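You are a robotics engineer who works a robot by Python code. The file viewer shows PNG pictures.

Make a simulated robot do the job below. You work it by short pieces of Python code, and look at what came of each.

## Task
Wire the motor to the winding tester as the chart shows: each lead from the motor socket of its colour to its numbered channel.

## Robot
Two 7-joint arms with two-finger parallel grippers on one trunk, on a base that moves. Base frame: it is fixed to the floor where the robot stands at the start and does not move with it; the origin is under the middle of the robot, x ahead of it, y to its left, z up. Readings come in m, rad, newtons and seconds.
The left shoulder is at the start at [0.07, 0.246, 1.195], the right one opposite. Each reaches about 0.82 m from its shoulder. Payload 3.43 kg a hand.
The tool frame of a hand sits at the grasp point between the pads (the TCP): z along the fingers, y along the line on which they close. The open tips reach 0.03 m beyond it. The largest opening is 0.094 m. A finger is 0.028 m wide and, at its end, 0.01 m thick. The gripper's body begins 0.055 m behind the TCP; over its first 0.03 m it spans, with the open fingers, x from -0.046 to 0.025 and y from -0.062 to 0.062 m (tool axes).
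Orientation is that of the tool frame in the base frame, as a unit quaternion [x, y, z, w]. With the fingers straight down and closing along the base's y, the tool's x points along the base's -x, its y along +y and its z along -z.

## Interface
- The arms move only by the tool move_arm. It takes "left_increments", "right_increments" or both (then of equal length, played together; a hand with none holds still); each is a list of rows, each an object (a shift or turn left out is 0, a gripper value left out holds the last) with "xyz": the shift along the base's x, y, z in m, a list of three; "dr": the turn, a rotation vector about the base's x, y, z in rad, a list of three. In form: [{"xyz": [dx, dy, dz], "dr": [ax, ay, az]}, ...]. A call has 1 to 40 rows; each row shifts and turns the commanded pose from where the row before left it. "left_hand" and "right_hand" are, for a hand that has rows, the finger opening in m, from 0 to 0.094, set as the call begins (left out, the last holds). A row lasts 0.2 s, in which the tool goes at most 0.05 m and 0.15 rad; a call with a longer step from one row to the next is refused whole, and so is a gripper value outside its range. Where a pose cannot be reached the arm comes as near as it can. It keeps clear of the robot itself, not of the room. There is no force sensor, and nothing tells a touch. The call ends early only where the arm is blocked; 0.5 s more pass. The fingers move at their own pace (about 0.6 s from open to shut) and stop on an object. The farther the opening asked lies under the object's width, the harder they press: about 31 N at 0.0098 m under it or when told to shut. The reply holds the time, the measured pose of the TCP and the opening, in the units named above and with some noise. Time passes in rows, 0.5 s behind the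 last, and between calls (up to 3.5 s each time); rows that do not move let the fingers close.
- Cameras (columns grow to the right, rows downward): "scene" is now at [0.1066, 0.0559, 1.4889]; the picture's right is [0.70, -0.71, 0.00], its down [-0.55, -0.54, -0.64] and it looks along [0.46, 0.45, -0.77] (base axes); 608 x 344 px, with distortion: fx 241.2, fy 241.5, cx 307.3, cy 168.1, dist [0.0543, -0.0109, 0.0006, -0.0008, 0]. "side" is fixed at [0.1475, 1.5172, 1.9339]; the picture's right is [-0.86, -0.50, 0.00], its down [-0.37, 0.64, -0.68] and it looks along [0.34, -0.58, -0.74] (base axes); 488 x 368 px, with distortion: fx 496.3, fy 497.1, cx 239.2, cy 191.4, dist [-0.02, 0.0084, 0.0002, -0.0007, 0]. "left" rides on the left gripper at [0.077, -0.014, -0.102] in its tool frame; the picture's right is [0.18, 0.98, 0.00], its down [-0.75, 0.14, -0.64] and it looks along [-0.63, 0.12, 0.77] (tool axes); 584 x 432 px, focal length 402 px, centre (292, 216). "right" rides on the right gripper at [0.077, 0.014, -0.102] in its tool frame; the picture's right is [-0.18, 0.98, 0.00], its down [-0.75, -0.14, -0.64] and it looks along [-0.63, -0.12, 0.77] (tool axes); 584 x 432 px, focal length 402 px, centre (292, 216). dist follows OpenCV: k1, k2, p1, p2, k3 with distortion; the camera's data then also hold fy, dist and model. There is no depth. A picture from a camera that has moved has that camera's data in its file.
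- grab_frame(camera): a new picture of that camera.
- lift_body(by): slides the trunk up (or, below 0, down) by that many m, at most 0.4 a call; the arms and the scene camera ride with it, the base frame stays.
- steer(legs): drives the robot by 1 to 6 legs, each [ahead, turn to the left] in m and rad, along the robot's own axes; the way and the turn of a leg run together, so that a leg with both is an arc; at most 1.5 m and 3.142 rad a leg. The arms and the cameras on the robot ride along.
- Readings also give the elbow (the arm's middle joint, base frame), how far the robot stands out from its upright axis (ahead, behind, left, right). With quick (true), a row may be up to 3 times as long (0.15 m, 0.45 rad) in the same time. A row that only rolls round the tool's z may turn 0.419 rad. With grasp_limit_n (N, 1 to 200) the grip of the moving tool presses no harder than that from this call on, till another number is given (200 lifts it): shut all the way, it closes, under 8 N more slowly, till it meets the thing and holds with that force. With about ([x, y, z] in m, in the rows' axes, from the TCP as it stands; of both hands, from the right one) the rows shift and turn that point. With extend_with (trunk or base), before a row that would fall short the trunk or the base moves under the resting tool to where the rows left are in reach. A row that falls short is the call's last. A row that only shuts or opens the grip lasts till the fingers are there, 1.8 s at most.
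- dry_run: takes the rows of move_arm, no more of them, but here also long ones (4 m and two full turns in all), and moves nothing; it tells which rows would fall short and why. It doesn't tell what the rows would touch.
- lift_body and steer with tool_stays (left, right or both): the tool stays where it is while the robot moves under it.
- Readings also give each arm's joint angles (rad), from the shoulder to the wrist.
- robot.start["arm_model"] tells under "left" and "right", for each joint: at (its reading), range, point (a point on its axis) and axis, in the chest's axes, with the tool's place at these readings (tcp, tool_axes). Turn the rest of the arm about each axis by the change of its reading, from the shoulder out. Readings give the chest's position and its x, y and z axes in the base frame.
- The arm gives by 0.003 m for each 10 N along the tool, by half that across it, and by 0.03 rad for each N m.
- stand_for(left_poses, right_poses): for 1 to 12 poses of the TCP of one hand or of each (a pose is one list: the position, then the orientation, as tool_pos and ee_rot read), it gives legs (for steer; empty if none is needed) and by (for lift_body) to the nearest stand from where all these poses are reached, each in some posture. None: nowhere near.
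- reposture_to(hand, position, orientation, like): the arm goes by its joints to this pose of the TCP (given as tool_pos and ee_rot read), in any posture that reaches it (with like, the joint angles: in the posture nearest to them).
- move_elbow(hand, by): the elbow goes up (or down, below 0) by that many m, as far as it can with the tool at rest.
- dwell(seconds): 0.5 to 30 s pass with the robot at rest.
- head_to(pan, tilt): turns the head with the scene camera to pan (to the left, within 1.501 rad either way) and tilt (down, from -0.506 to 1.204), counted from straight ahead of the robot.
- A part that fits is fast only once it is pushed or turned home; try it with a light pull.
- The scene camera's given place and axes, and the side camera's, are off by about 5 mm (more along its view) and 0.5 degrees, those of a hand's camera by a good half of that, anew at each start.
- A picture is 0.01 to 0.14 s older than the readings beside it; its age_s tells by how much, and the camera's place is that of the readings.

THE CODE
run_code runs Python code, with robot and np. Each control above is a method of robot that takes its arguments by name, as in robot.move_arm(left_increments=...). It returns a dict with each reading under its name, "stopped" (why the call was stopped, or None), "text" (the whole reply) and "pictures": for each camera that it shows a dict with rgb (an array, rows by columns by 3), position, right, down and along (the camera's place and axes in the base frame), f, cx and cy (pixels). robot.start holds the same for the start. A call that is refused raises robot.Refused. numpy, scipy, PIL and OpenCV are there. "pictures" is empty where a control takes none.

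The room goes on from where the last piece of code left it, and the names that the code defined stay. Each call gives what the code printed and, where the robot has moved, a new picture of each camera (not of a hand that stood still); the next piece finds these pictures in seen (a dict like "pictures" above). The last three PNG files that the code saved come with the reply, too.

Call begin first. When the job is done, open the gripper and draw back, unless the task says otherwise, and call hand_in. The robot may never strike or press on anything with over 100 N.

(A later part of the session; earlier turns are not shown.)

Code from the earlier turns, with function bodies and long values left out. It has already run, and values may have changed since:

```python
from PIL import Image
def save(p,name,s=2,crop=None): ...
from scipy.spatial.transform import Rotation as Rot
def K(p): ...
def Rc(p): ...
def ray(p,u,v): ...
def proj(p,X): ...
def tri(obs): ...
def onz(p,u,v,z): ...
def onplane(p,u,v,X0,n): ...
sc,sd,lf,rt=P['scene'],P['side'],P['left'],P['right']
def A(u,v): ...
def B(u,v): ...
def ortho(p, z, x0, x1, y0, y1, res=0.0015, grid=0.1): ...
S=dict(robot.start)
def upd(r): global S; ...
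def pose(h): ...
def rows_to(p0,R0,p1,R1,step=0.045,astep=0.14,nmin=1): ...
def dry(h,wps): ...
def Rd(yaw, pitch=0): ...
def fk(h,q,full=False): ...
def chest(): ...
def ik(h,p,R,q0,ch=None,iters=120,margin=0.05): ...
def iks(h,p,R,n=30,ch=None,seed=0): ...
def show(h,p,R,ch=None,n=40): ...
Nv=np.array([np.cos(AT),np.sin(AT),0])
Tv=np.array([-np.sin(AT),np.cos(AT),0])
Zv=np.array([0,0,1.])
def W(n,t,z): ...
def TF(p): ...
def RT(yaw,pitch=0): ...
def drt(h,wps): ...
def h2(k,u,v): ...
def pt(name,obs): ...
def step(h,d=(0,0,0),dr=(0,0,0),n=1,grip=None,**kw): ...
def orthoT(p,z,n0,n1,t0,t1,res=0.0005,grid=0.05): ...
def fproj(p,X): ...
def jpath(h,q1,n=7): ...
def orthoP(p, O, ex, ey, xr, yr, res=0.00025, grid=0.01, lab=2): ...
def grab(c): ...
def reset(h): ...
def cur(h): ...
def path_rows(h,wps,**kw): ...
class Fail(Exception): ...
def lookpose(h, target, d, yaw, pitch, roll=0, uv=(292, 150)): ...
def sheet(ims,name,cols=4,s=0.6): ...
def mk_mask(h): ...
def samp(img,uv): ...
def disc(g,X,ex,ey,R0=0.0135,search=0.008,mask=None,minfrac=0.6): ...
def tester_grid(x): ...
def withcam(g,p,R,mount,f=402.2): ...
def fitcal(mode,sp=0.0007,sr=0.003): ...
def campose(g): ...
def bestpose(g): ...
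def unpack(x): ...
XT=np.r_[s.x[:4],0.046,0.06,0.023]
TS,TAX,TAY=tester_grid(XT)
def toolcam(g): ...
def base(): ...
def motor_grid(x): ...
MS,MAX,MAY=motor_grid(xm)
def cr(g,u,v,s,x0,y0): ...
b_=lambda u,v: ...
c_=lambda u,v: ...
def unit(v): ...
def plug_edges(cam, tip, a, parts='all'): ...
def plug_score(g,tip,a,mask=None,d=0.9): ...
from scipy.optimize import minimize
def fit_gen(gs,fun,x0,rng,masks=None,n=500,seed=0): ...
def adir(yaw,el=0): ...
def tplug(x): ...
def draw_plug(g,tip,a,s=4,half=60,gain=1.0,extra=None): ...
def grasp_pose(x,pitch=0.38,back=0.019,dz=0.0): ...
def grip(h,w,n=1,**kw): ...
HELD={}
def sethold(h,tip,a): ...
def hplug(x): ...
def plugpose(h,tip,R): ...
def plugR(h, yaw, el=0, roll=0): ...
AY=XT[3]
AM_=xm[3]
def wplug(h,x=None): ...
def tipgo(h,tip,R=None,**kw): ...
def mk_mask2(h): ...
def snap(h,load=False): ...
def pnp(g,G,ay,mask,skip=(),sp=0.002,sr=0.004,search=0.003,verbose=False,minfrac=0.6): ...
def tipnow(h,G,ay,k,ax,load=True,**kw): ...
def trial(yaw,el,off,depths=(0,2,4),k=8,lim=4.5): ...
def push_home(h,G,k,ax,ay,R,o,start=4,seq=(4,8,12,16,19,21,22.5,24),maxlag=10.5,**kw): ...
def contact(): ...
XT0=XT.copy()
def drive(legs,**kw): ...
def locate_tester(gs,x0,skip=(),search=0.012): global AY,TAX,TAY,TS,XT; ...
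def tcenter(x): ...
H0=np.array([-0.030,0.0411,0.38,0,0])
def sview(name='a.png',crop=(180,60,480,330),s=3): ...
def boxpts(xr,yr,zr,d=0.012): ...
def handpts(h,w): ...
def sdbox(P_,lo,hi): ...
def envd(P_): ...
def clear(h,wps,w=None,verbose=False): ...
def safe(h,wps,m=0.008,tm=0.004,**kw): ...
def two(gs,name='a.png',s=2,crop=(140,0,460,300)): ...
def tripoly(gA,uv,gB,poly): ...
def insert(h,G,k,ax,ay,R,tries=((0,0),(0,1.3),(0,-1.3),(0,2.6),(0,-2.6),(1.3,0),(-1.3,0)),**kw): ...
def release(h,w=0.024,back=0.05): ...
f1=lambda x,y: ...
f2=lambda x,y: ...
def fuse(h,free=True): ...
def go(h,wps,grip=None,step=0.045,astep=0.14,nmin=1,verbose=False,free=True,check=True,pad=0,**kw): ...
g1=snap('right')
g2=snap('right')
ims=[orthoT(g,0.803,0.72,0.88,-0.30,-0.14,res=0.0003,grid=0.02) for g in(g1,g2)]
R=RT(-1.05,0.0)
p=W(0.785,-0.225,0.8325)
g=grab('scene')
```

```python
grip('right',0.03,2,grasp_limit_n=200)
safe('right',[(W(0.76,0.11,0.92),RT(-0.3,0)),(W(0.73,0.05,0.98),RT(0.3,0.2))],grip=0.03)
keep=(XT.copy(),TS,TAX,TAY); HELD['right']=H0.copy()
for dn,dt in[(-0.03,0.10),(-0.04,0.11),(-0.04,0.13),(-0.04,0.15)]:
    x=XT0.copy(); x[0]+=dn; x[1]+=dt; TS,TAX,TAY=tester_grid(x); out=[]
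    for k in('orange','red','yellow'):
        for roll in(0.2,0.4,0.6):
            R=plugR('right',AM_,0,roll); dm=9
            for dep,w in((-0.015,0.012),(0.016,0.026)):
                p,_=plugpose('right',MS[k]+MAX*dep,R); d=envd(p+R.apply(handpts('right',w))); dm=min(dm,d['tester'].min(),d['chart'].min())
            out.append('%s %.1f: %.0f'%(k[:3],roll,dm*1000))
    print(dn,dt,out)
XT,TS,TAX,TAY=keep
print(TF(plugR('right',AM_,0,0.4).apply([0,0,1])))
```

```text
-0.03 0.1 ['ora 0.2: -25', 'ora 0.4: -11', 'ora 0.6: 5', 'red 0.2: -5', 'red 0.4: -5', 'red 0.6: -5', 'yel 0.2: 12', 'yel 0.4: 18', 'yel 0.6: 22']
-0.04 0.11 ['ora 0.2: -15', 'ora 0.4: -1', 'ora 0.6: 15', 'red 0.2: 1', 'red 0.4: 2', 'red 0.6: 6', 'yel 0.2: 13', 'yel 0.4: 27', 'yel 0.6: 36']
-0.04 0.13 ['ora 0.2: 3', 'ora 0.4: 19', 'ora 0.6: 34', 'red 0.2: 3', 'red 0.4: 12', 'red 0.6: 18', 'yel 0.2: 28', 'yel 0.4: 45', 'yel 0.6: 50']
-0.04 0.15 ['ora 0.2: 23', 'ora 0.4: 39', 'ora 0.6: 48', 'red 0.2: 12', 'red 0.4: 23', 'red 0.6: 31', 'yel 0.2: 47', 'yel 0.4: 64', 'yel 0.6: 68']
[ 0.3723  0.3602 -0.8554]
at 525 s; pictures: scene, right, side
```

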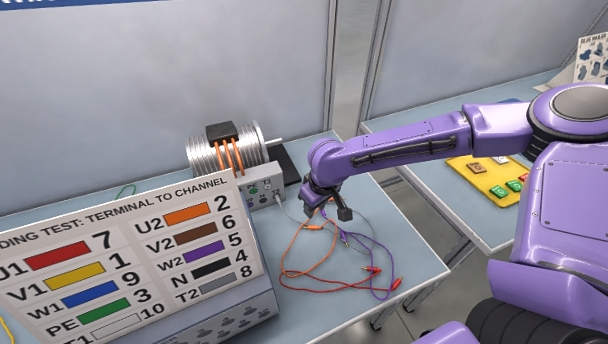

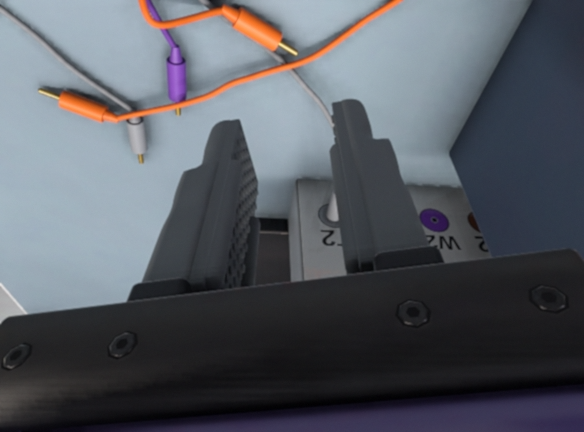

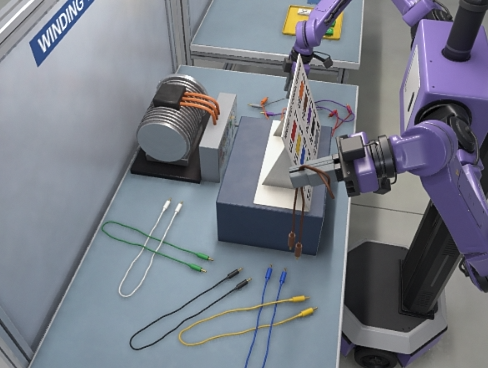

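```python
R=RT(np.pi/2,0.9)
safe('right',[(W(0.75,0.12,0.90),R),(W(0.75,0.170,0.875),R)],grip=0.094,pad=1,m=0.003,verbose=True)
def shove(h,d,total,seg=0.01,maxlag=0.030):
    d=unit(d)
    for i in range(int(round(total/seg))):
        e,er=go(h,[(cur(h)[0]+d*seg,None)],nmin=3,free=False,check=False)
        print(np.round(TF(pose(h)[0]),4),'lag',np.round(TF(e)*1000,1),np.round(TF(er),3),S[h+'_grip_width'])
        if np.linalg.norm(e)>maxlag: print('too hard'); return False
    return True
shove('right',Tv,0.03) and shove('right',Tv-0.22*Nv,0.03)
```

```text
right at [0.7479 0.1686 0.8753] err [-2.1 -1.4  0.3] [-0.005  0.     0.001] grip 0.0938
[0.7484 0.1769 0.8747] lag [-1.4 -3.  -0.3] [-0.004 -0.002  0.005] 0.0939
[0.7486 0.1773 0.8748] lag [ -1.2 -12.5  -0.2] [-0.008 -0.     0.013] 0.0939
STOPPED: stopped in row 3 (right hand): the arm was blocked; the commanded pose is now the measured one
Traceback (most recent call last):
  File "code87", line 11, in <module>
    shove('right',Tv,0.03) and shove('right',Tv-0.22*Nv,0.03)
    ~~~~~^^^^^^^^^^^^^^^^^
  File "code87", line 7, in shove
    e,er=go(h,[(cur(h)[0]+d*seg,None)],nmin=3,free=False,check=False)
         ~~^^^^^^^^^^^^^^^^^^^^^^^^^^^^^^^^^^^^^^^^^^^^^^^^^^^^^^^^^^
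  File "code82", line 22, in go
    reset(h); raise Fail('stopped: '+str(r['stopped'])+' at '+str(TF(pose(h)[0])))
              ^^^^^^^^^^^^^^^^^^^^^^^^^^^^^^^^^^^^^^^^^^^^^^^^^^^^^^^^^^^^^^^^^^^^
Fail: stopped: stopped in row 3 (right hand): the arm was blocked; the commanded pose is now the measured one at [0.7484 0.1791 0.876 ]
at 533 s; pictures: scene, right, side
```

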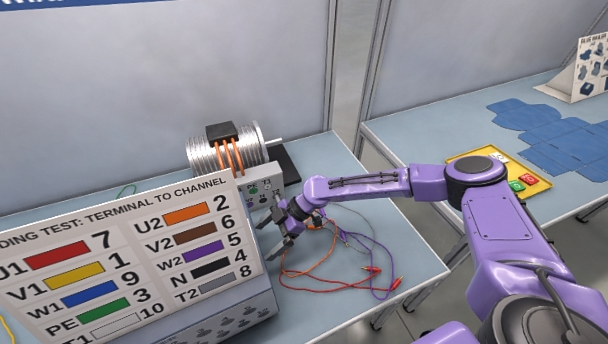

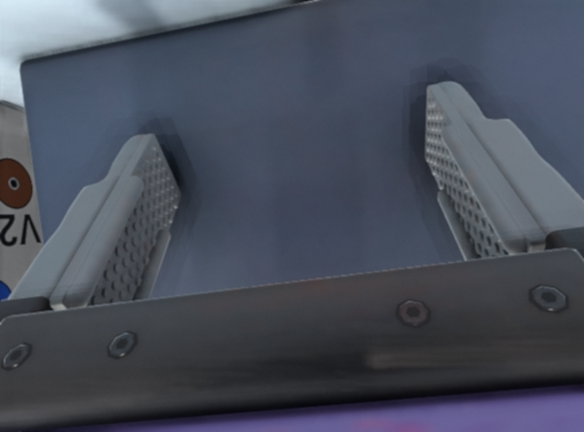

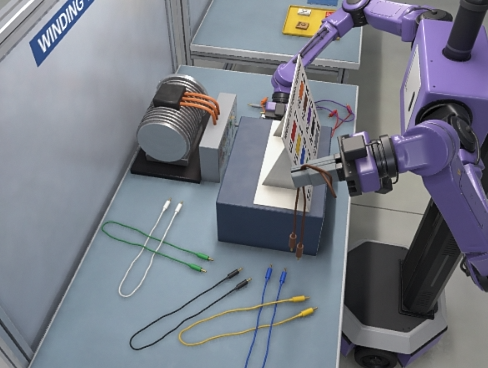

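```python
go('right',[(cur('right')[0]-0.02*Tv,None)],grip=0.0,pad=2)
go('right',[(W(0.60,0.16,0.865),None),(W(0.60,0.178,0.865),None)],pad=1,verbose=True)
def shove(h,d,total,seg=0.006,maxlag=0.0195,pre=0.0,show=3):
    d=unit(d); n=int(round(total/seg))
    for i in range(n):
        e,er=go(h,[(cur(h)[0]+d*seg,None)],nmin=2,free=False,check=False)
        if i%show==show-1 or i==n-1: print(np.round(TF(pose(h)[0]),4),'lag',np.round(TF(e)*1000,1),np.round(TF(er),3))
        if np.linalg.norm(e)>maxlag: print('too hard',np.round(TF(e)*1000,1)); return False
    return True
shove('right',Tv+0.15*Zv,0.015,0.005,show=1) and shove('right',0.85*Tv-0.5*Nv,0.03,0.003)
```

```text
right at [0.5997 0.1788 0.8647] err [-0.3  0.8 -0.3] [ 0.003 -0.     0.   ] grip 0.0
[0.5997 0.1788 0.8648] lag [-0.2 -4.4 -0.8] [-0.001 -0.002 -0.002]
[0.5997 0.179  0.8649] lag [-0.2 -9.2 -1.5] [-0.004 -0.001 -0.004]
STOPPED: stopped in row 2 (right hand): the arm was blocked; the commanded pose is now the measured one
Traceback (most recent call last):
  File "code88", line 11, in <module>
    shove('right',Tv+0.15*Zv,0.015,0.005,show=1) and shove('right',0.85*Tv-0.5*Nv,0.03,0.003)
    ~~~~~^^^^^^^^^^^^^^^^^^^^^^^^^^^^^^^^^^^^^^^
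  File "code88", line 7, in shove
    e,er=go(h,[(cur(h)[0]+d*seg,None)],nmin=2,free=False,check=False)
         ~~^^^^^^^^^^^^^^^^^^^^^^^^^^^^^^^^^^^^^^^^^^^^^^^^^^^^^^^^^^
  File "code82", line 22, in go
    reset(h); raise Fail('stopped: '+str(r['stopped'])+' at '+str(TF(pose(h)[0])))
              ^^^^^^^^^^^^^^^^^^^^^^^^^^^^^^^^^^^^^^^^^^^^^^^^^^^^^^^^^^^^^^^^^^^^
Fail: stopped: stopped in row 2 (right hand): the arm was blocked; the commanded pose is now the measured one at [0.6017 0.1807 0.8665]
at 542 s; pictures: scene, right, side
```

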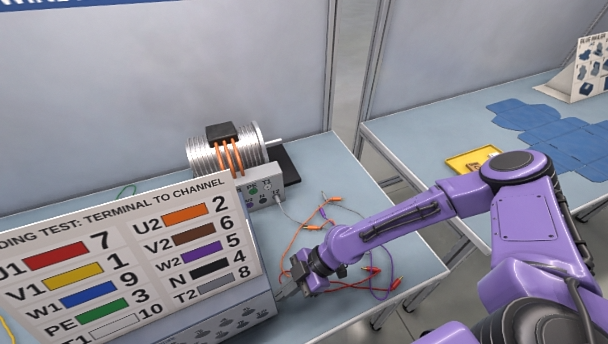

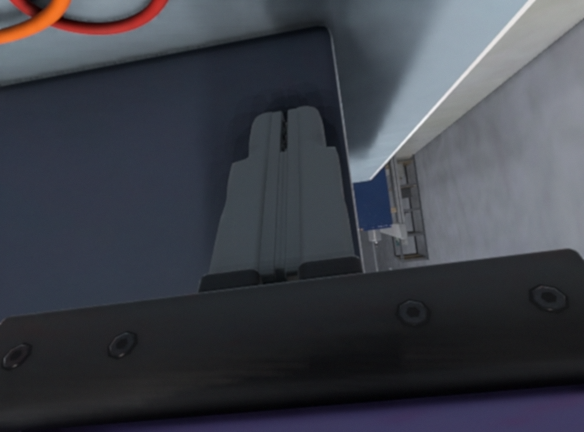

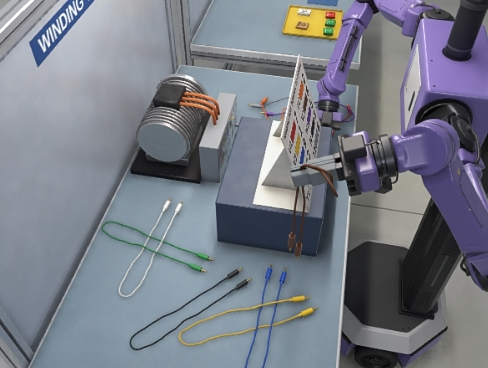

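```python
def slide(h,d,dist,row=0.008):
    p0=pose(h)[0]
    try:
        e,er=go(h,[(cur(h)[0]+unit(d)*dist,None)],step=row,free=False,check=False); st='ok'
    except Fail as ex: e=np.zeros(3); st='blocked'
    print(st,'moved',np.round(TF(pose(h)[0]-p0)*1000,1),'at',TF(pose(h)[0]),'lag',np.round(TF(e)*1000,1)); return st=='ok'
slide('right',Tv-0.2*Nv+0.1*Zv,0.032,0.0107)
```

```text
STOPPED: stopped in row 3 (right hand): the arm was blocked; the commanded pose is now the measured one
blocked moved [-3.4  2.   1.5] at [0.5983 0.1827 0.868 ] lag [0. 0. 0.]
at 546 s; pictures: scene, right, left, side
```

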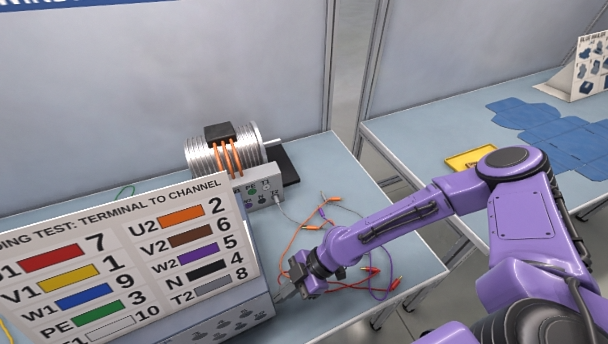

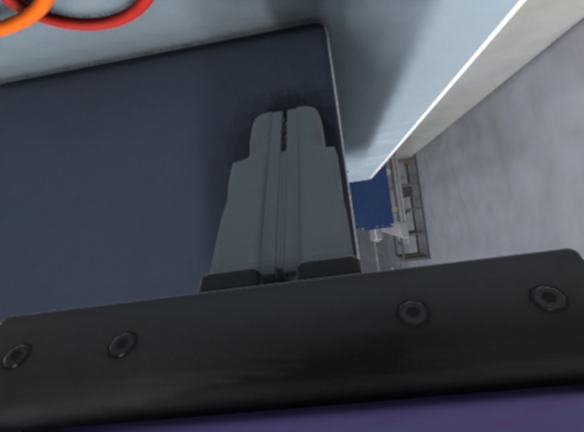

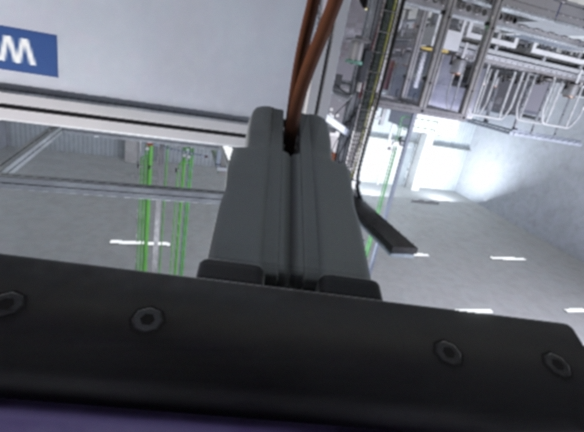

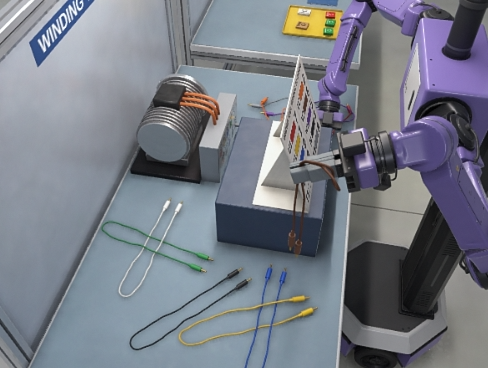

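```python
go('right',[(cur('right')[0]-0.04*Tv,None)],pad=2)
print(base(),S['robot x, y, heading'])
drive([[-0.12,0]])
safe('right',[(W(0.48,0.16,0.93),RT(0.9,0.55))],grip=0.094,pad=1)
g=snap('right'); locate_tester([g],XT); print(tcenter(XT0),tcenter(XT))
```

```text
(array([0.2701, 0.2443]), np.float64(-0.008032135106940452), np.float64(1.1954)) [0.1799, 0.3164, 0.321]
base (array([0.1528, 0.246 ]), np.float64(-0.008980771570016532), np.float64(1.1959))
Traceback (most recent call last):
  File "code90", line 5, in <module>
    safe('right',[(W(0.48,0.16,0.93),RT(0.9,0.55))],grip=0.094,pad=1)
    ~~~~^^^^^^^^^^^^^^^^^^^^^^^^^^^^^^^^^^^^^^^^^^^^^^^^^^^^^^^^^^^^^
  File "code58", line 40, in safe
    return go(h,wps,**kw)
  File "code82", line 16, in go
    if 'fall short' in t: raise Fail(t)
                          ^^^^^^^^^^^^^
Fail: right hand would fall short: row 1 (row 1: joint 4 at its end (1 is at the shoulder); short by 0.017 m and 0.192 rad; the last pose is in reach with the trunk moved by 0.05 m; with extend_with the robot looks for a place from which the rows are in reach)
at 555 s; pictures: scene, right, left, side
```

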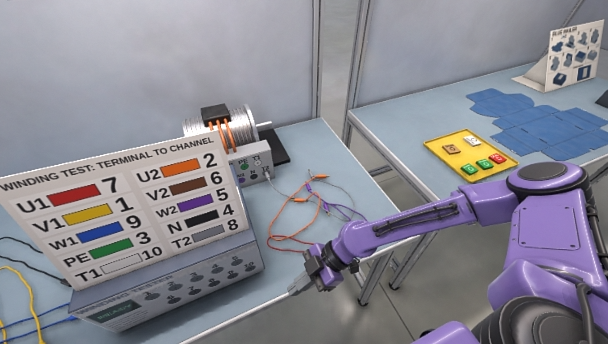

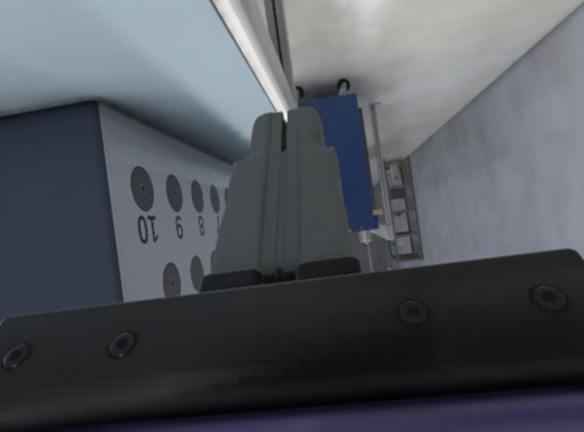

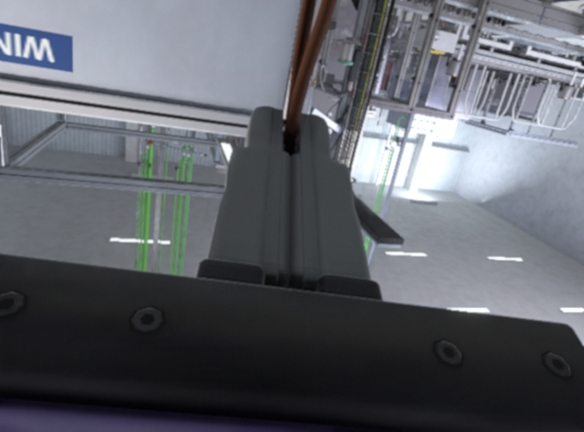

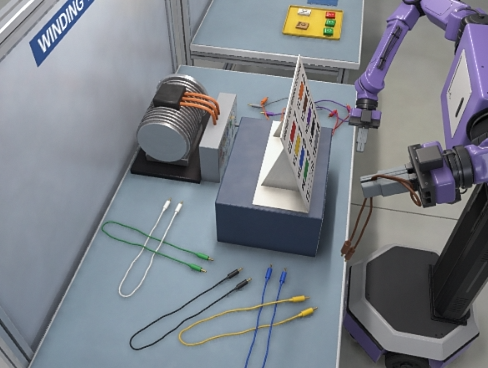

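```python
safe('right',[(W(0.49,0.24,0.93),RT(0.6,0.5))],grip=0.094,pad=1)
g=snap('right'); locate_tester([g],XT); print(tcenter(XT0),tcenter(XT))
def tedges(x):
    G,ax,ay=tester_grid(x); O=G[10].copy(); O[2]=0
    c=lambda a,b,z:O+ax*a+ay*b+Zv*z
    f,bk,r_,l,z0,z1=0.0005,0.2795,-0.0335,0.3165,0.8004,0.9685
    E=[(c(f,l,z0),c(bk,l,z0)),(c(bk,l,z0),c(bk,l,z1)),(c(f,l,z0),c(f,l,z1)),(c(bk,l,z1),c(f,l,z1)),(c(bk,l,z1),c(bk,r_,z1)),(c(bk,r_,z1),c(0.19,r_,z1)),(c(f,l,z1),c(f,0.1,z1))]
    s_=np.linspace(0.08,0.92,16)[:,None]
    return np.vstack([a+(b-a)*s_ for a,b in E]),np.vstack([np.tile(unit(b-a),(16,1)) for a,b in E])
def side_fit(g,x0,rng=0.02):
    img=g['rgb'].astype(np.float32)
    def sc(y,d):
        x=np.array(x0); x[[0,1,3]]+=y*[1,1,4]; P_,D_=tedges(x); uv=fproj(g,P_); t_=unit(fproj(g,P_+D_*0.001)-uv); n=t_[:,::-1]*[1,-1]
        return np.sqrt(np.linalg.norm(samp(img,uv+n*d)-samp(img,uv-n*d),axis=1)+4).mean()
    rs=np.random.default_rng(0); c=[np.zeros(3)]+[rs.uniform(-rng,rng,3) for i in range(500)]; y=c[int(np.argmax([sc(y,2.5) for y in c]))]
    for d,k in((2,0.004),(0.9,0.001)):
        r=minimize(lambda y:-sc(y,d),y,method='Nelder-Mead',options={'initial_simplex':y+np.vstack([np.zeros(3),k*np.eye(3)]),'xatol':5e-5}); y=r.x
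    x=np.array(x0); x[[0,1,3]]+=y*[1,1,4]; return x,-r.fun
xs0,s0=side_fit(sd,XT0); SBIAS=XT0-xs0; print(xs0,s0)
xs,s1=side_fit(grab('side'),XT-SBIAS); print(xs+SBIAS,s1,XT)
```

```text
tester [0.579  0.2499 0.845  0.0011] [10, 5, 9, 4, 8, 3, 7] rms 0.04191803054675434
[0.7169 0.381 ] [0.7183 0.3916]
[ 0.5779  0.2434  0.8454 -0.0222  0.046   0.06    0.023 ] 7.044824123382568
[0.5836 0.2482 0.845  0.0216 0.046  0.06   0.023 ] 7.104549884796143 [0.579  0.2499 0.845  0.0011 0.046  0.06   0.023 ]
at 564 s; pictures: scene, right, side
```

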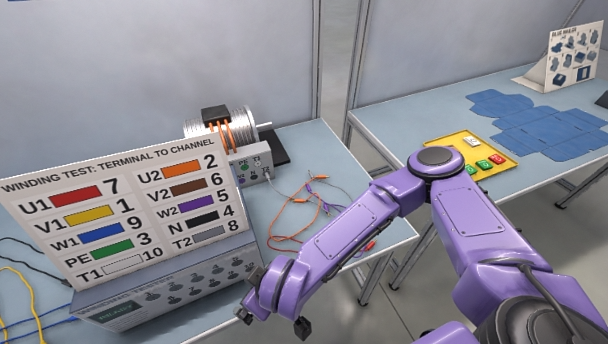

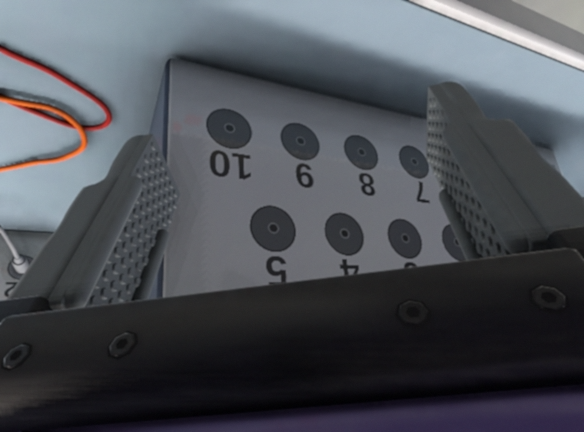

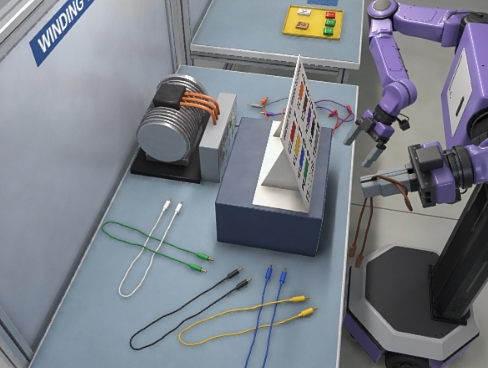

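```python
safe('right',[(W(0.52,0.10,0.93),RT(0.3,0.3)),(W(0.64,0.08,0.95),RT(0.2,0.1))],grip=0.0)
drive([[0.07,0]])
def wallpt(side,a,z):
    O=TS[10].copy(); O[2]=0
    return O+TAX*a+TAY*(-0.0335 if side=='r' else 0.3165)+Zv*z
def stroke_pose(h,a,z,yaw,roll,w0=0.0,gap=0.002):
    sg=1 if h=='right' else -1
    R=Rot.from_rotvec(adir(yaw)*roll*sg)*RT(yaw,0)
    cs=R.apply([[x_,sg*(w0/2+0.010),0.03] for x_ in(-0.013,0.013)]); c=cs[np.argmax(sg*cs@TAY)]
    return wallpt('r' if h=='right' else 'l',a,z)-sg*TAY*gap-c,R
p,R=stroke_pose('right',0.174,0.90,0.2,0.3); print(TF(p),clear('right',[(p-0.03*Tv,R),(p,R)]))
safe('right',[(p-0.03*Tv,R),(p,R)],step=0.02,pad=2,m=-0.001,verbose=True)
def stroke(h,ws=(0.03,0.05,0.07,0.094),F=30):
    sg=1 if h=='right' else -1
    for w in ws:
        r=upd(robot.move_arm(**{h+'_increments':[{'xyz':[0,0,0]}]*2,h+'_hand':w},grasp_limit_n=F))
        p,R=pose(h); c=p+R.apply([0,sg*(S[h+'_grip_width']/2+0.01),0.03])
        print(' w',S[h+'_grip_width'],'lag',np.round(TF(p-cur(h)[0])*1000,1),'finger',TF(c))
        if r['stopped']: reset(h); break
    return c
c=stroke('right')
```

```text
base (array([0.2211, 0.2452]), np.float64(-0.008980771570016532), np.float64(1.1973))
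[0.7439 0.194  0.9257] {'tester': 0.001}
right at [0.7432 0.1945 0.9243] err [-0.7  0.5 -1.4] [-0.001  0.002  0.001] grip 0.0
 w 0.0256 lag [  2.8 -13.5  -1. ] finger [0.7405 0.2101 0.9012]
 w 0.0443 lag [  3.6 -18.   -5.1] finger [0.7398 0.2142 0.8989]
STOPPED: stopped in row 1 (right hand): the arm was blocked; the commanded pose is now the measured one
 w 0.0673 lag [  5.8 -24.1  -5.7] finger [0.7408 0.2185 0.8995]
at 580 s; pictures: scene, right, left, side
```

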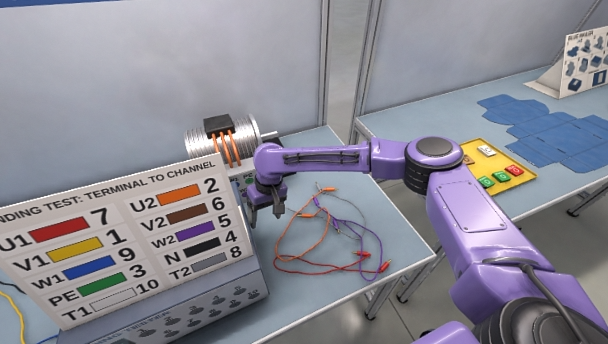

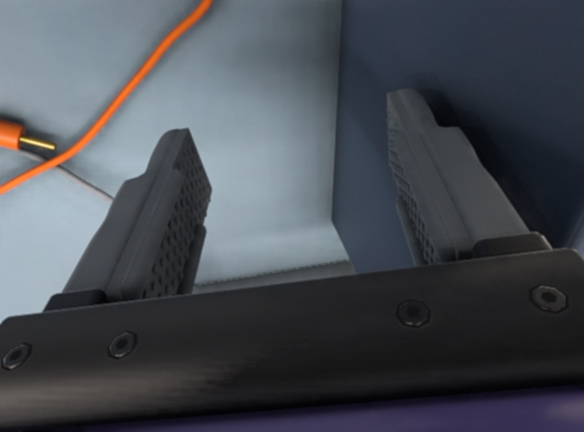

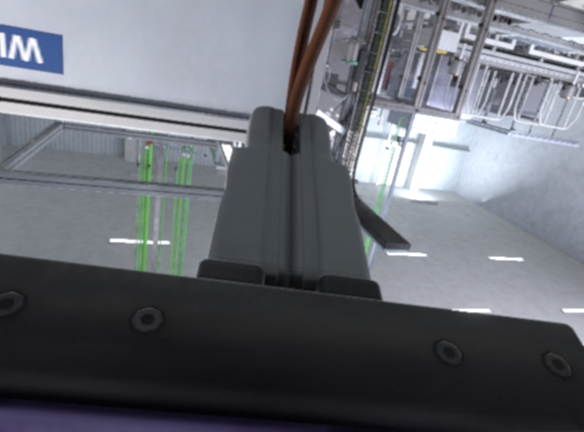

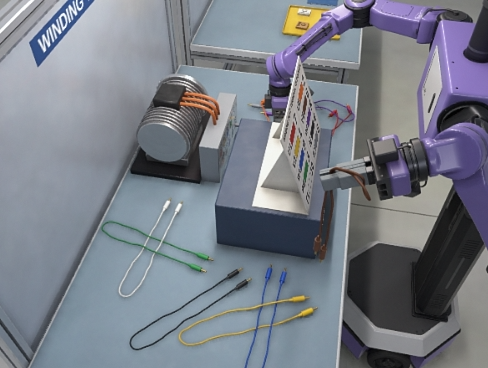

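```python
def settester(x):
    global XT,TS,TAX,TAY,AY
    XT=np.array(x); TS,TAX,TAY=tester_grid(XT); AY=XT[3]
def track(guess=None):
    xs,s1=side_fit(grab('side'),(XT if guess is None else guess)-SBIAS,0.015); settester(xs+SBIAS)
    print('tester centre shift',np.round((tcenter(XT)-tcenter(XT0))*1000,1),'yaw %.3f'%AY,'score %.2f'%s1)
grip('right',0.0,3); go('right',[(cur('right')[0]-0.02*Tv,None)],pad=1); reset('right'); track()
p,R=stroke_pose('right',0.028,0.89,0.45,0.5,gap=0.003); print(TF(p),clear('right',[(p-0.03*Tv,R),(p,R)]))
safe('right',[(p-0.03*Tv,R),(p,R)],step=0.02,pad=2,m=-0.001,verbose=True)
c=stroke('right',(0.02,0.035,0.045,0.055))
```

```text
tester centre shift [-1.8 19.5] yaw -0.003 score 7.44
[0.6015 0.1962 0.9115] {'tester': 0.002, 'chart': 0.011}
right at [0.6031 0.1937 0.912 ] err [ 1.6 -2.6  0.5] [ 0.003 -0.004  0.003] grip 0.0
 w 0.017 lag [ 1.9 -6.5 -2.1] finger [0.591  0.2158 0.8917]
 w 0.0309 lag [ 2.1 -9.  -3.5] finger [0.5883 0.2186 0.8933]
 w 0.041 lag [ 1.  -8.5 -5. ] finger [0.5851 0.223  0.894 ]
 w 0.0515 lag [ 0.5 -8.7 -5. ] finger [0.5824 0.227  0.8966]
at 593 s; pictures: scene, right, left, side
```

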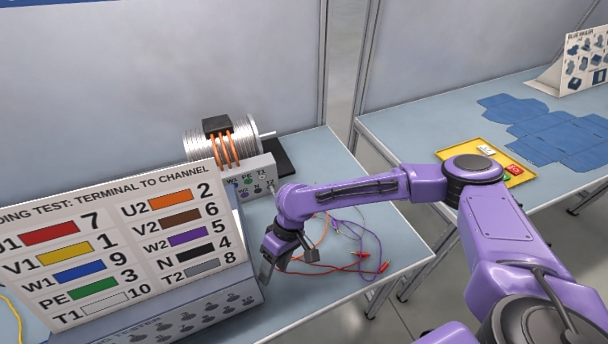

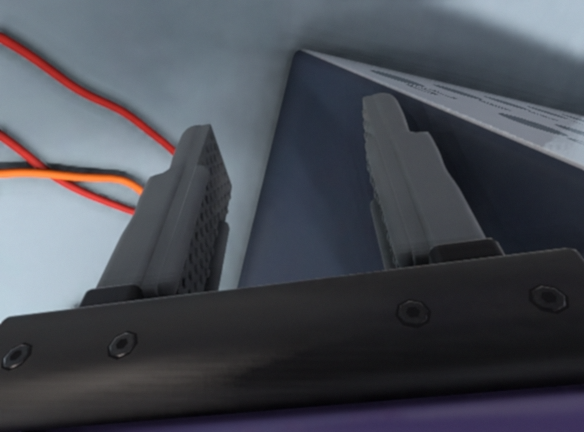

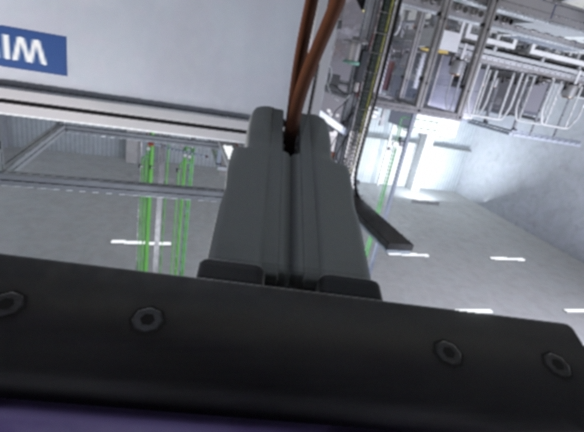

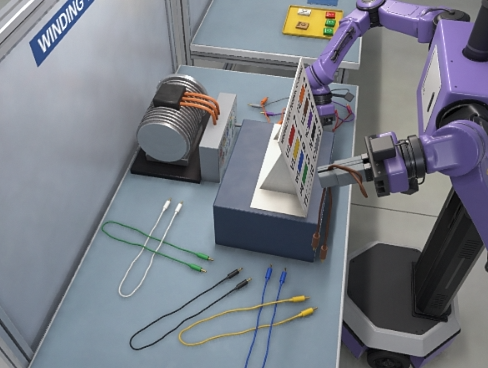

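```python
for i in range(4):
    if not slide('right',0.88*Tv-0.45*Nv,0.01,0.004): break
track(XT+[-0.02,0.04,0,-0.12,0,0,0])
```

```text
ok moved [-3.7  8.5  2. ] at [0.5991 0.1948 0.9088] lag [ 1.4 -9.1 -3. ]
ok moved [-4.1  7.3  1.4] at [0.595  0.2021 0.9102] lag [  1.9 -10.7  -1.6]
STOPPED: stopped in row 3 (right hand): the arm was blocked; the commanded pose is now the measured one
blocked moved [-2.6  2.7  2. ] at [0.5925 0.2047 0.9122] lag [0. 0. 0.]
tester centre shift [-5.8 39.6] yaw -0.110 score 7.43
at 600 s; pictures: scene, right, side
```

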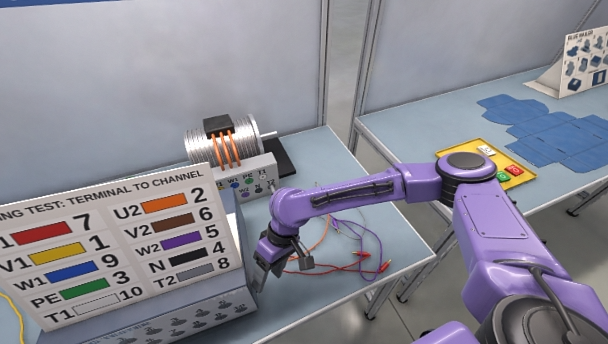

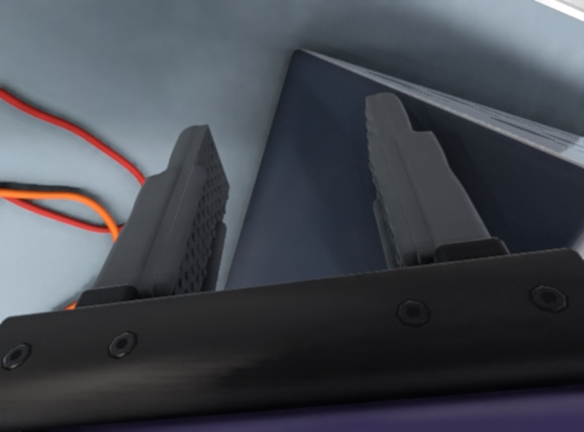

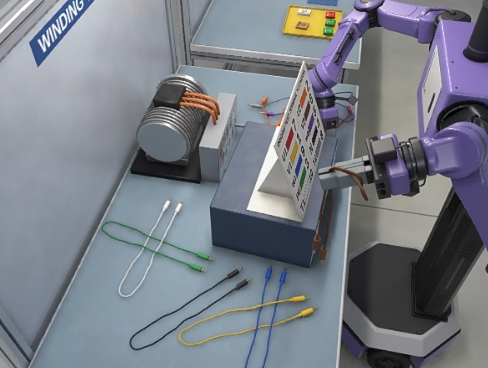

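```python
def walk(h,a,yawrel,z=0.905,roll=0.5,gap=0.004,ws=(0.025,0.045,0.06,0.075,0.094),quiet=True):
    sg=1 if h=='right' else -1
    grip(h,0.0,2); 
    p,R=stroke_pose(h,a,z,AY+yawrel,roll,gap=gap)
    far=np.linalg.norm(p-cur(h)[0])>0.05
    wps=([(cur(h)[0]-sg*0.025*TAY,None),(p-sg*0.025*TAY,R)] if far else [(cur(h)[0]-sg*0.006*TAY,None)])+[(p,R)]
    go(h,wps,step=0.02,pad=1,free=False)
    c0=None; lags=[]
    for w in ws:
        r=upd(robot.move_arm(**{h+'_increments':[{'xyz':[0,0,0]}],h+'_hand':w},grasp_limit_n=30))
        lag=np.linalg.norm(pose(h)[0]-cur(h)[0]); lags.append(round(lag*1000))
        if r['stopped']: reset(h); break
        if lag>0.0185: break
    print('lags',lags,end=' ')
    grip(h,0.0,2,grasp_limit_n=200); track()
go('right',[(cur('right')[0]-0.005*Tv,None)],grip=0.0,pad=2)
for i in range(3): walk('right',0.255,-0.15)
```

```text
STOPPED: stopped in row 1 (right hand): the arm was blocked; the commanded pose is now the measured one
lags [8, 11] tester centre shift [-4.8 41.3] yaw -0.097 score 7.47
STOPPED: stopped in row 1 (right hand): the arm was blocked; the commanded pose is now the measured one
lags [9, 14, 15] tester centre shift [-2.8 45.4] yaw -0.077 score 7.28
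STOPPED: stopped in row 1 (right hand): the arm was blocked; the commanded pose is now the measured one
lags [10, 14, 16, 17, 22] tester centre shift [ 0.8 57.3] yaw -0.015 score 7.38
at 636 s; pictures: scene, right, left, side
```

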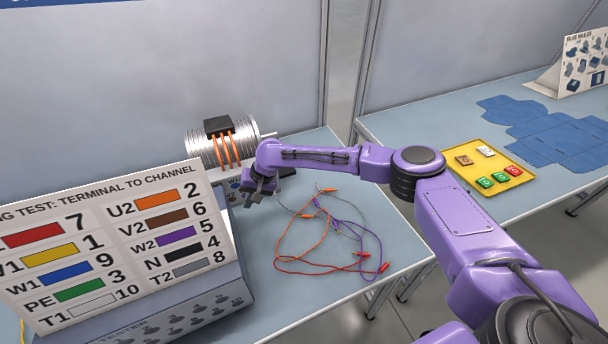

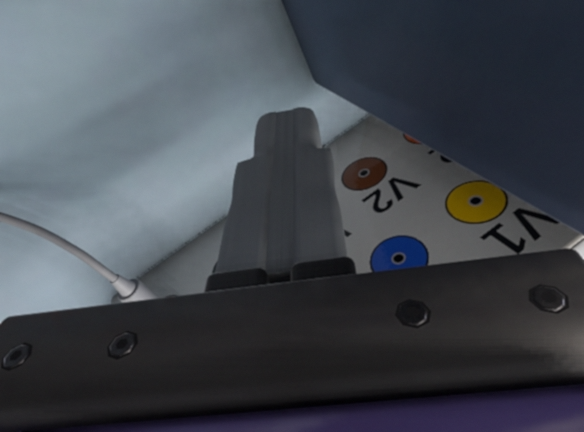

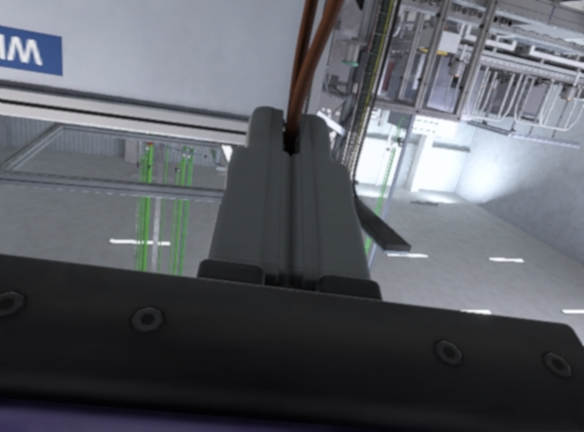

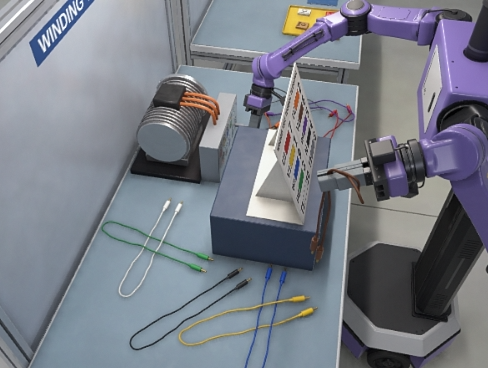

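```python
def walk(h,a,yawrel,z=0.905,roll=0.5,gap=0.004,Fs=(11,13,15,17),wend=0.094):
    sg=1 if h=='right' else -1
    if S[h+'_grip_width']>0.005: grip(h,0.0,2)
    p,R=stroke_pose(h,a,z,AY+yawrel,roll,gap=gap)
    far=np.linalg.norm(p-cur(h)[0])>0.05
    wps=([(cur(h)[0]-sg*0.025*TAY,None),(p-sg*0.025*TAY,R)] if far else [(cur(h)[0]-sg*0.006*TAY,None)])+[(p,R)]
    go(h,wps,step=0.02,pad=1,free=False)
    lags=[]
    for F in Fs:
        r=upd(robot.move_arm(**{h+'_increments':[{'xyz':[0,0,0]}]*4,h+'_hand':wend},grasp_limit_n=F))
        lag=np.linalg.norm(pose(h)[0]-cur(h)[0]); lags.append((F,round(lag*1000),round(S[h+'_grip_width']*1000)))
        if r['stopped']: reset(h); break
        if lag>0.0165 or S[h+'_grip_width']>wend-0.008: break
    print('F,lag,w',lags,end=' ')
    grip(h,0.0,2,grasp_limit_n=200); track()
go('right',[(cur('right')[0]-0.04*Tv-0.05*Nv,None)])
drive([[0.08,0]])
for i in range(2): walk('right',0.255,-0.25,roll=0.6)
```

```text
base (array([0.3006, 0.246 ]), np.float64(-0.01034063268072627), np.float64(1.1955))
STOPPED: stopped in row 1 (right hand): the arm was blocked; the commanded pose is now the measured one
F,lag,w [(11, 22, 82)] tester centre shift [ 4.3 64.4] yaw 0.016 score 7.20
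STOPPED: stopped in row 1 (right hand): the arm was blocked; the commanded pose is now the measured one
F,lag,w [(11, 15, 84)] tester centre shift [ 9.6 77. ] yaw 0.088 score 6.92
at 652 s; pictures: scene, right, left, side
```

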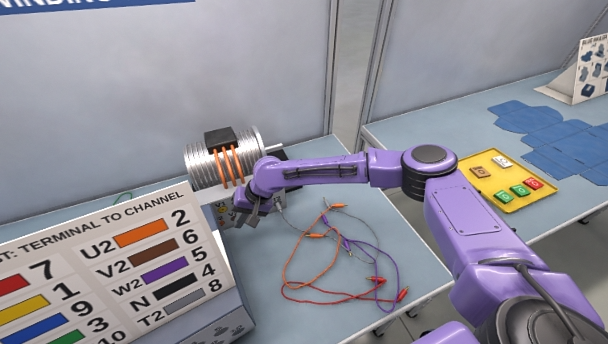

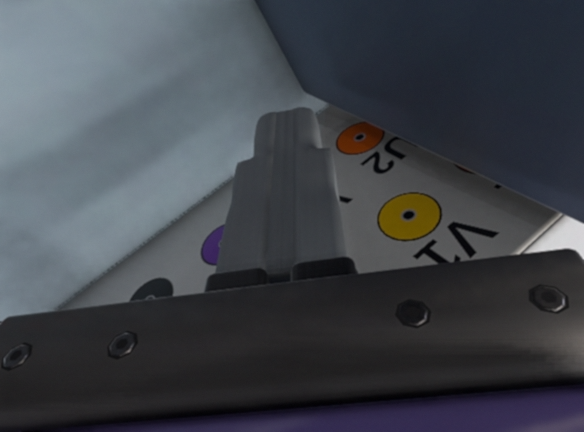

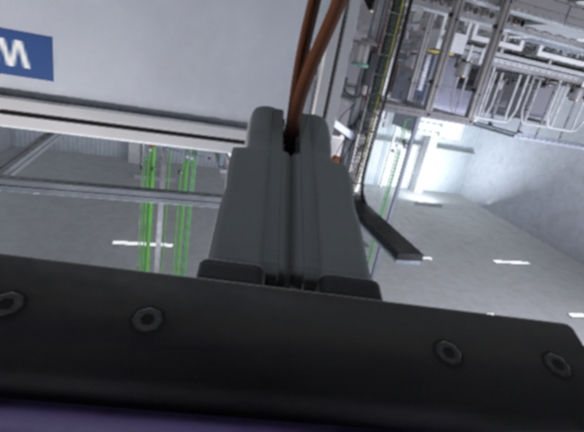

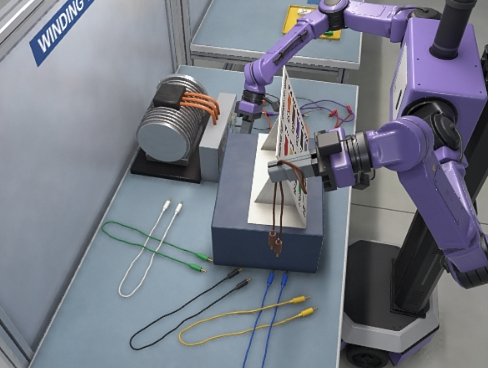

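```python
def walk(h,a,yawrel,z=0.895,roll=0.5,gap=0.004,dw=0.009,wend=0.094,maxlag=0.0145):
    sg=1 if h=='right' else -1
    if S[h+'_grip_width']>0.005: grip(h,0.0,2)
    p,R=stroke_pose(h,a,z,AY+yawrel,roll,gap=gap)
    far=np.linalg.norm(p-cur(h)[0])>0.05
    wps=([(cur(h)[0]-sg*0.025*TAY,None),(p-sg*0.025*TAY,R)] if far else [(cur(h)[0]-sg*0.006*TAY,None)])+[(p,R)]
    go(h,wps,step=0.02,pad=1,free=False)
    lags=[]
    for w in np.arange(0.013,wend+1e-6,dw):
        r=upd(robot.move_arm(**{h+'_increments':[{'xyz':[0,0,0]}],h+'_hand':float(min(w,0.094))}))
        lag=np.linalg.norm(pose(h)[0]-cur(h)[0]); lags.append(round(lag*1000))
        if r['stopped']: reset(h); break
        if lag>maxlag: break
    print('lags',lags,end=' ')
    grip(h,0.0,2); track()
go('right',[(cur('right')[0]-0.05*Tv-0.04*Nv,None)])
drive([[-0.09,0]])
for i in range(4):
    walk('right',0.03,0.4)
    if AY<-0.17: break
```

```text
base (array([0.2094, 0.2471]), np.float64(-0.016759910605794515), np.float64(1.192))
lags [5, 9, 11, 12, 13, 13, 14, 14, 13, 14] tester centre shift [10.3 72.9] yaw 0.029 score 5.98
lags [2, 1, 1, 1, 2, 2, 6, 10, 11, 11] tester centre shift [ 7.3 88. ] yaw 0.022 score 6.39
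STOPPED: stopped in row 1 (right hand): the arm was blocked; the commanded pose is now the measured one
lags [2, 3, 2, 5, 8, 11, 11, 12, 13] tester centre shift [  2.8 103.3] yaw -0.004 score 7.14
STOPPED: stopped in row 1 (right hand): the arm was blocked; the commanded pose is now the measured one
lags [5, 8, 10, 11, 11, 11, 11, 11, 11, 12] tester centre shift [ -1.4 119.4] yaw -0.074 score 7.18
at 774 s; pictures: scene, right, left, side
```

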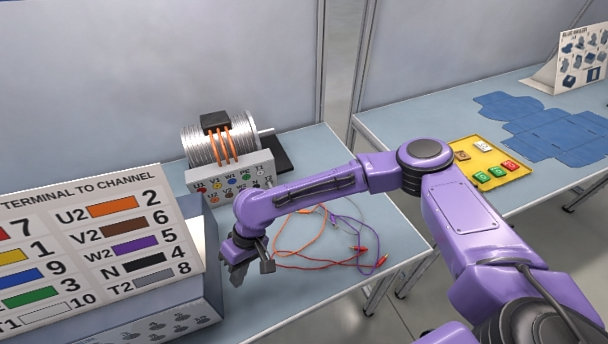

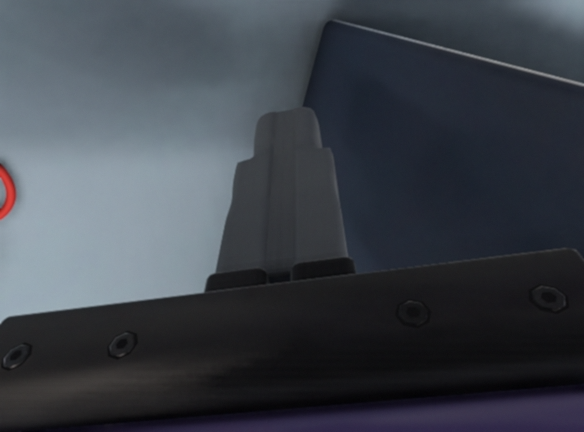

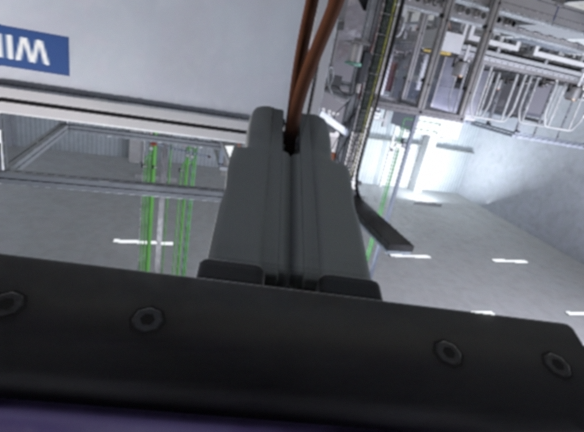

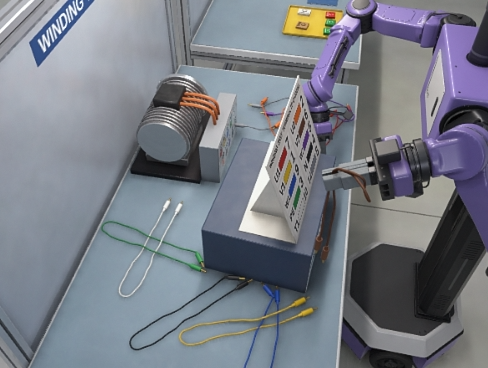

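```python
go('right',[(cur('right')[0]-0.03*Tv,None)])
safe('right',[(W(0.50,0.27,0.92),RT(0.4,0.3)),(W(0.47,0.39,0.93),RT(0.2,0.4))],grip=0.094,pad=1)
g=snap('right'); locate_tester([g],XT,search=0.016); print(np.round((tcenter(XT)-tcenter(XT0))*1000,1))
def room():
    out=[]
    for k in('orange','red','yellow','brown'):
        for roll in(0.3,0.45,0.6):
            R=plugR('right',AM_,0,roll); dm=9
            for dep,w in((-0.015,0.012),(0.016,0.026)):
                p,_=plugpose('right',MS[k]+MAX*dep,R); d=envd(p+R.apply(handpts('right',w))); dm=min(dm,d['tester'].min(),d['chart'].min())
            out.append('%s %.2f: %.0f'%(k[:3],roll,dm*1000))
    print(out)
room()
```

```text
tester [ 0.5633  0.3715  0.8453 -0.0935] [10, 5, 9, 4, 8] rms 0.050156898280885785
[ -1.5 118.3]
['ora 0.30: -9', 'ora 0.45: 1', 'ora 0.60: 3', 'red 0.30: -16', 'red 0.45: -13', 'red 0.60: -10', 'yel 0.30: 20', 'yel 0.45: 20', 'yel 0.60: 21', 'bro 0.30: 36', 'bro 0.45: 43', 'bro 0.60: 44']
at 778 s; pictures: scene, right, side
```

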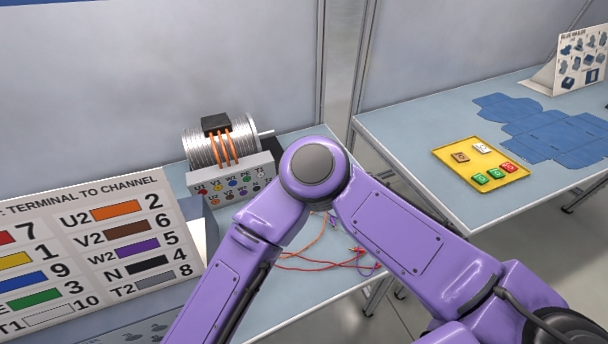

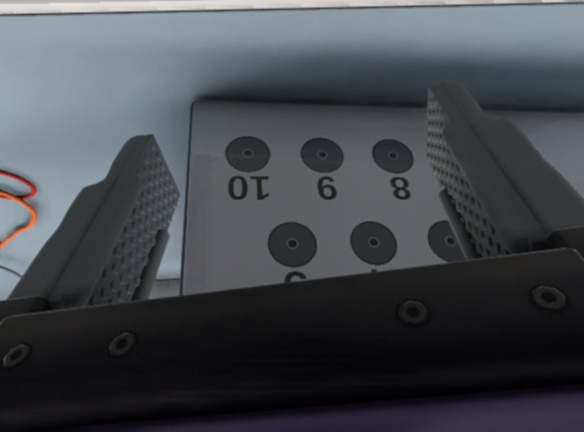

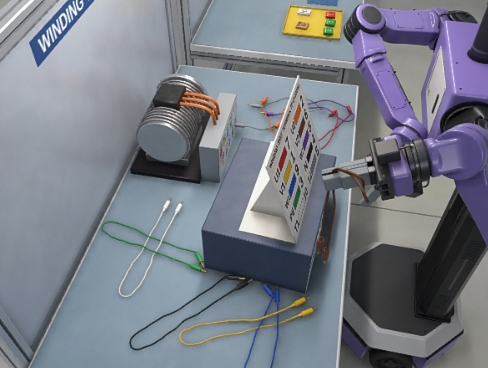

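```python
safe('right',[(W(0.50,0.27,0.92),RT(0.4,0.3)),(W(0.58,0.26,0.92),RT(0.3,0.1))],grip=0.0)
for i in range(2):
    x=XT.copy(); walk('right',0.035,0.4)
go('right',[(cur('right')[0]-0.03*Tv,None)])
safe('right',[(W(0.48,0.30,0.92),RT(0.3,0.3)),(W(0.45,0.44,0.93),RT(0.1,0.4))],grip=0.094,pad=1)
g=snap('right'); locate_tester([g],XT,search=0.016); print(np.round((tcenter(XT)-tcenter(XT0))*1000,1)); room()
```

```text
STOPPED: stopped in row 1 (right hand): the arm was blocked; the commanded pose is now the measured one
lags [6, 9, 11, 12, 14, 13] tester centre shift [ -2.6 123.6] yaw -0.117 score 7.53
STOPPED: stopped in row 1 (right hand): the arm was blocked; the commanded pose is now the measured one
lags [5, 9, 10, 10] tester centre shift [ -3.3 126.1] yaw -0.131 score 7.62
Traceback (most recent call last):
  File "code99", line 6, in <module>
    safe('right',[(W(0.48,0.30,0.92),RT(0.3,0.3)),(W(0.45,0.44,0.93),RT(0.1,0.4))],grip=0.094,pad=1)
    ~~~~^^^^^^^^^^^^^^^^^^^^^^^^^^^^^^^^^^^^^^^^^^^^^^^^^^^^^^^^^^^^^^^^^^^^^^^^^^^^^^^^^^^^^^^^^^^^
  File "code58", line 39, in safe
    if bad: raise Fail('too close %s'%wv)
            ^^^^^^^^^^^^^^^^^^^^^^^^^^^^^
Fail: too close {'tester': 0.003, 'chart': 0.03}
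at 798 s; pictures: scene, right, side
```

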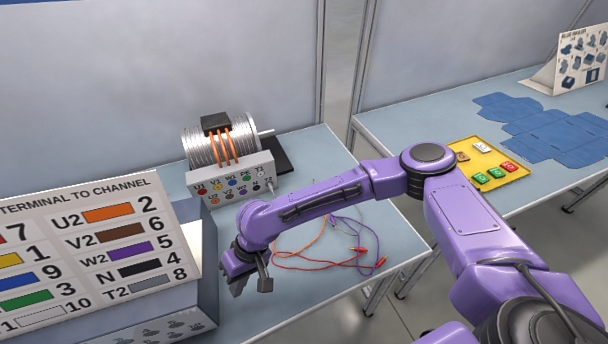

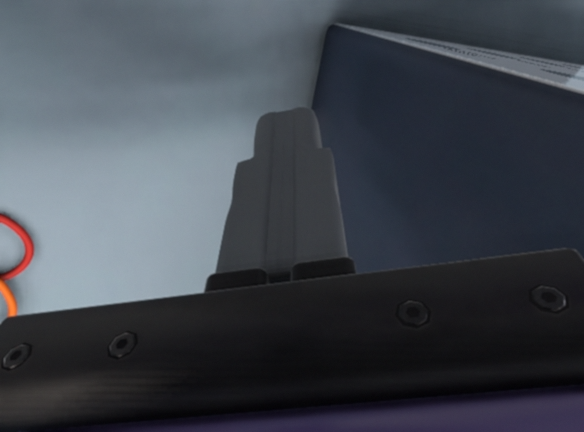

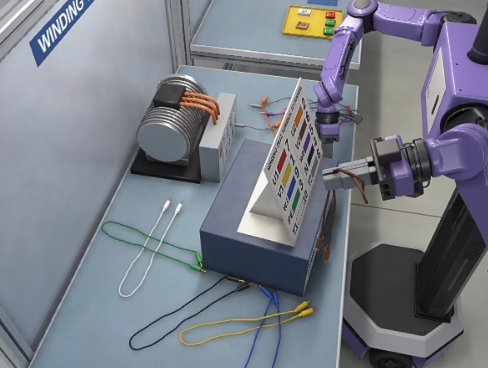

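```python
for i in range(2):
    walk('right',0.028,0.7,roll=0.55)
    if AY<-0.2: break
go('right',[(cur('right')[0]-0.04*Tv,None)])
safe('right',[(W(0.46,0.27,0.92),RT(0.4,0.3))])
safe('right',[(W(0.44,0.44,0.93),RT(0.1,0.4))],grip=0.094,pad=1)
g=snap('right'); locate_tester([g],XT,search=0.016); print(np.round((tcenter(XT)-tcenter(XT0))*1000,1),TF(wallpt('r',0.2795,0.9))); room()
```

```text
lags [4, 8, 9, 11, 13, 13, 12, 12, 11, 11] tester centre shift [ -6.9 138.8] yaw -0.177 score 7.16
lags [3, 4, 9, 10, 13, 12, 11, 12, 10, 10] tester centre shift [-10.9 149.8] yaw -0.253 score 8.03
Traceback (most recent call last):
  File "code100", line 7, in <module>
    safe('right',[(W(0.44,0.44,0.93),RT(0.1,0.4))],grip=0.094,pad=1)
    ~~~~^^^^^^^^^^^^^^^^^^^^^^^^^^^^^^^^^^^^^^^^^^^^^^^^^^^^^^^^^^^^
  File "code58", line 40, in safe
    return go(h,wps,**kw)
  File "code82", line 16, in go
    if 'fall short' in t: raise Fail(t)
                          ^^^^^^^^^^^^^
Fail: right hand would fall short: row 1 (row 1: the arm would meet the robot's body; short by 0.111 m and 0.209 rad; the last pose is in reach with the trunk moved by -0.3 m; with extend_with the robot looks for a place from which the rows are in reach)
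at 826 s; pictures: scene, right, side
```

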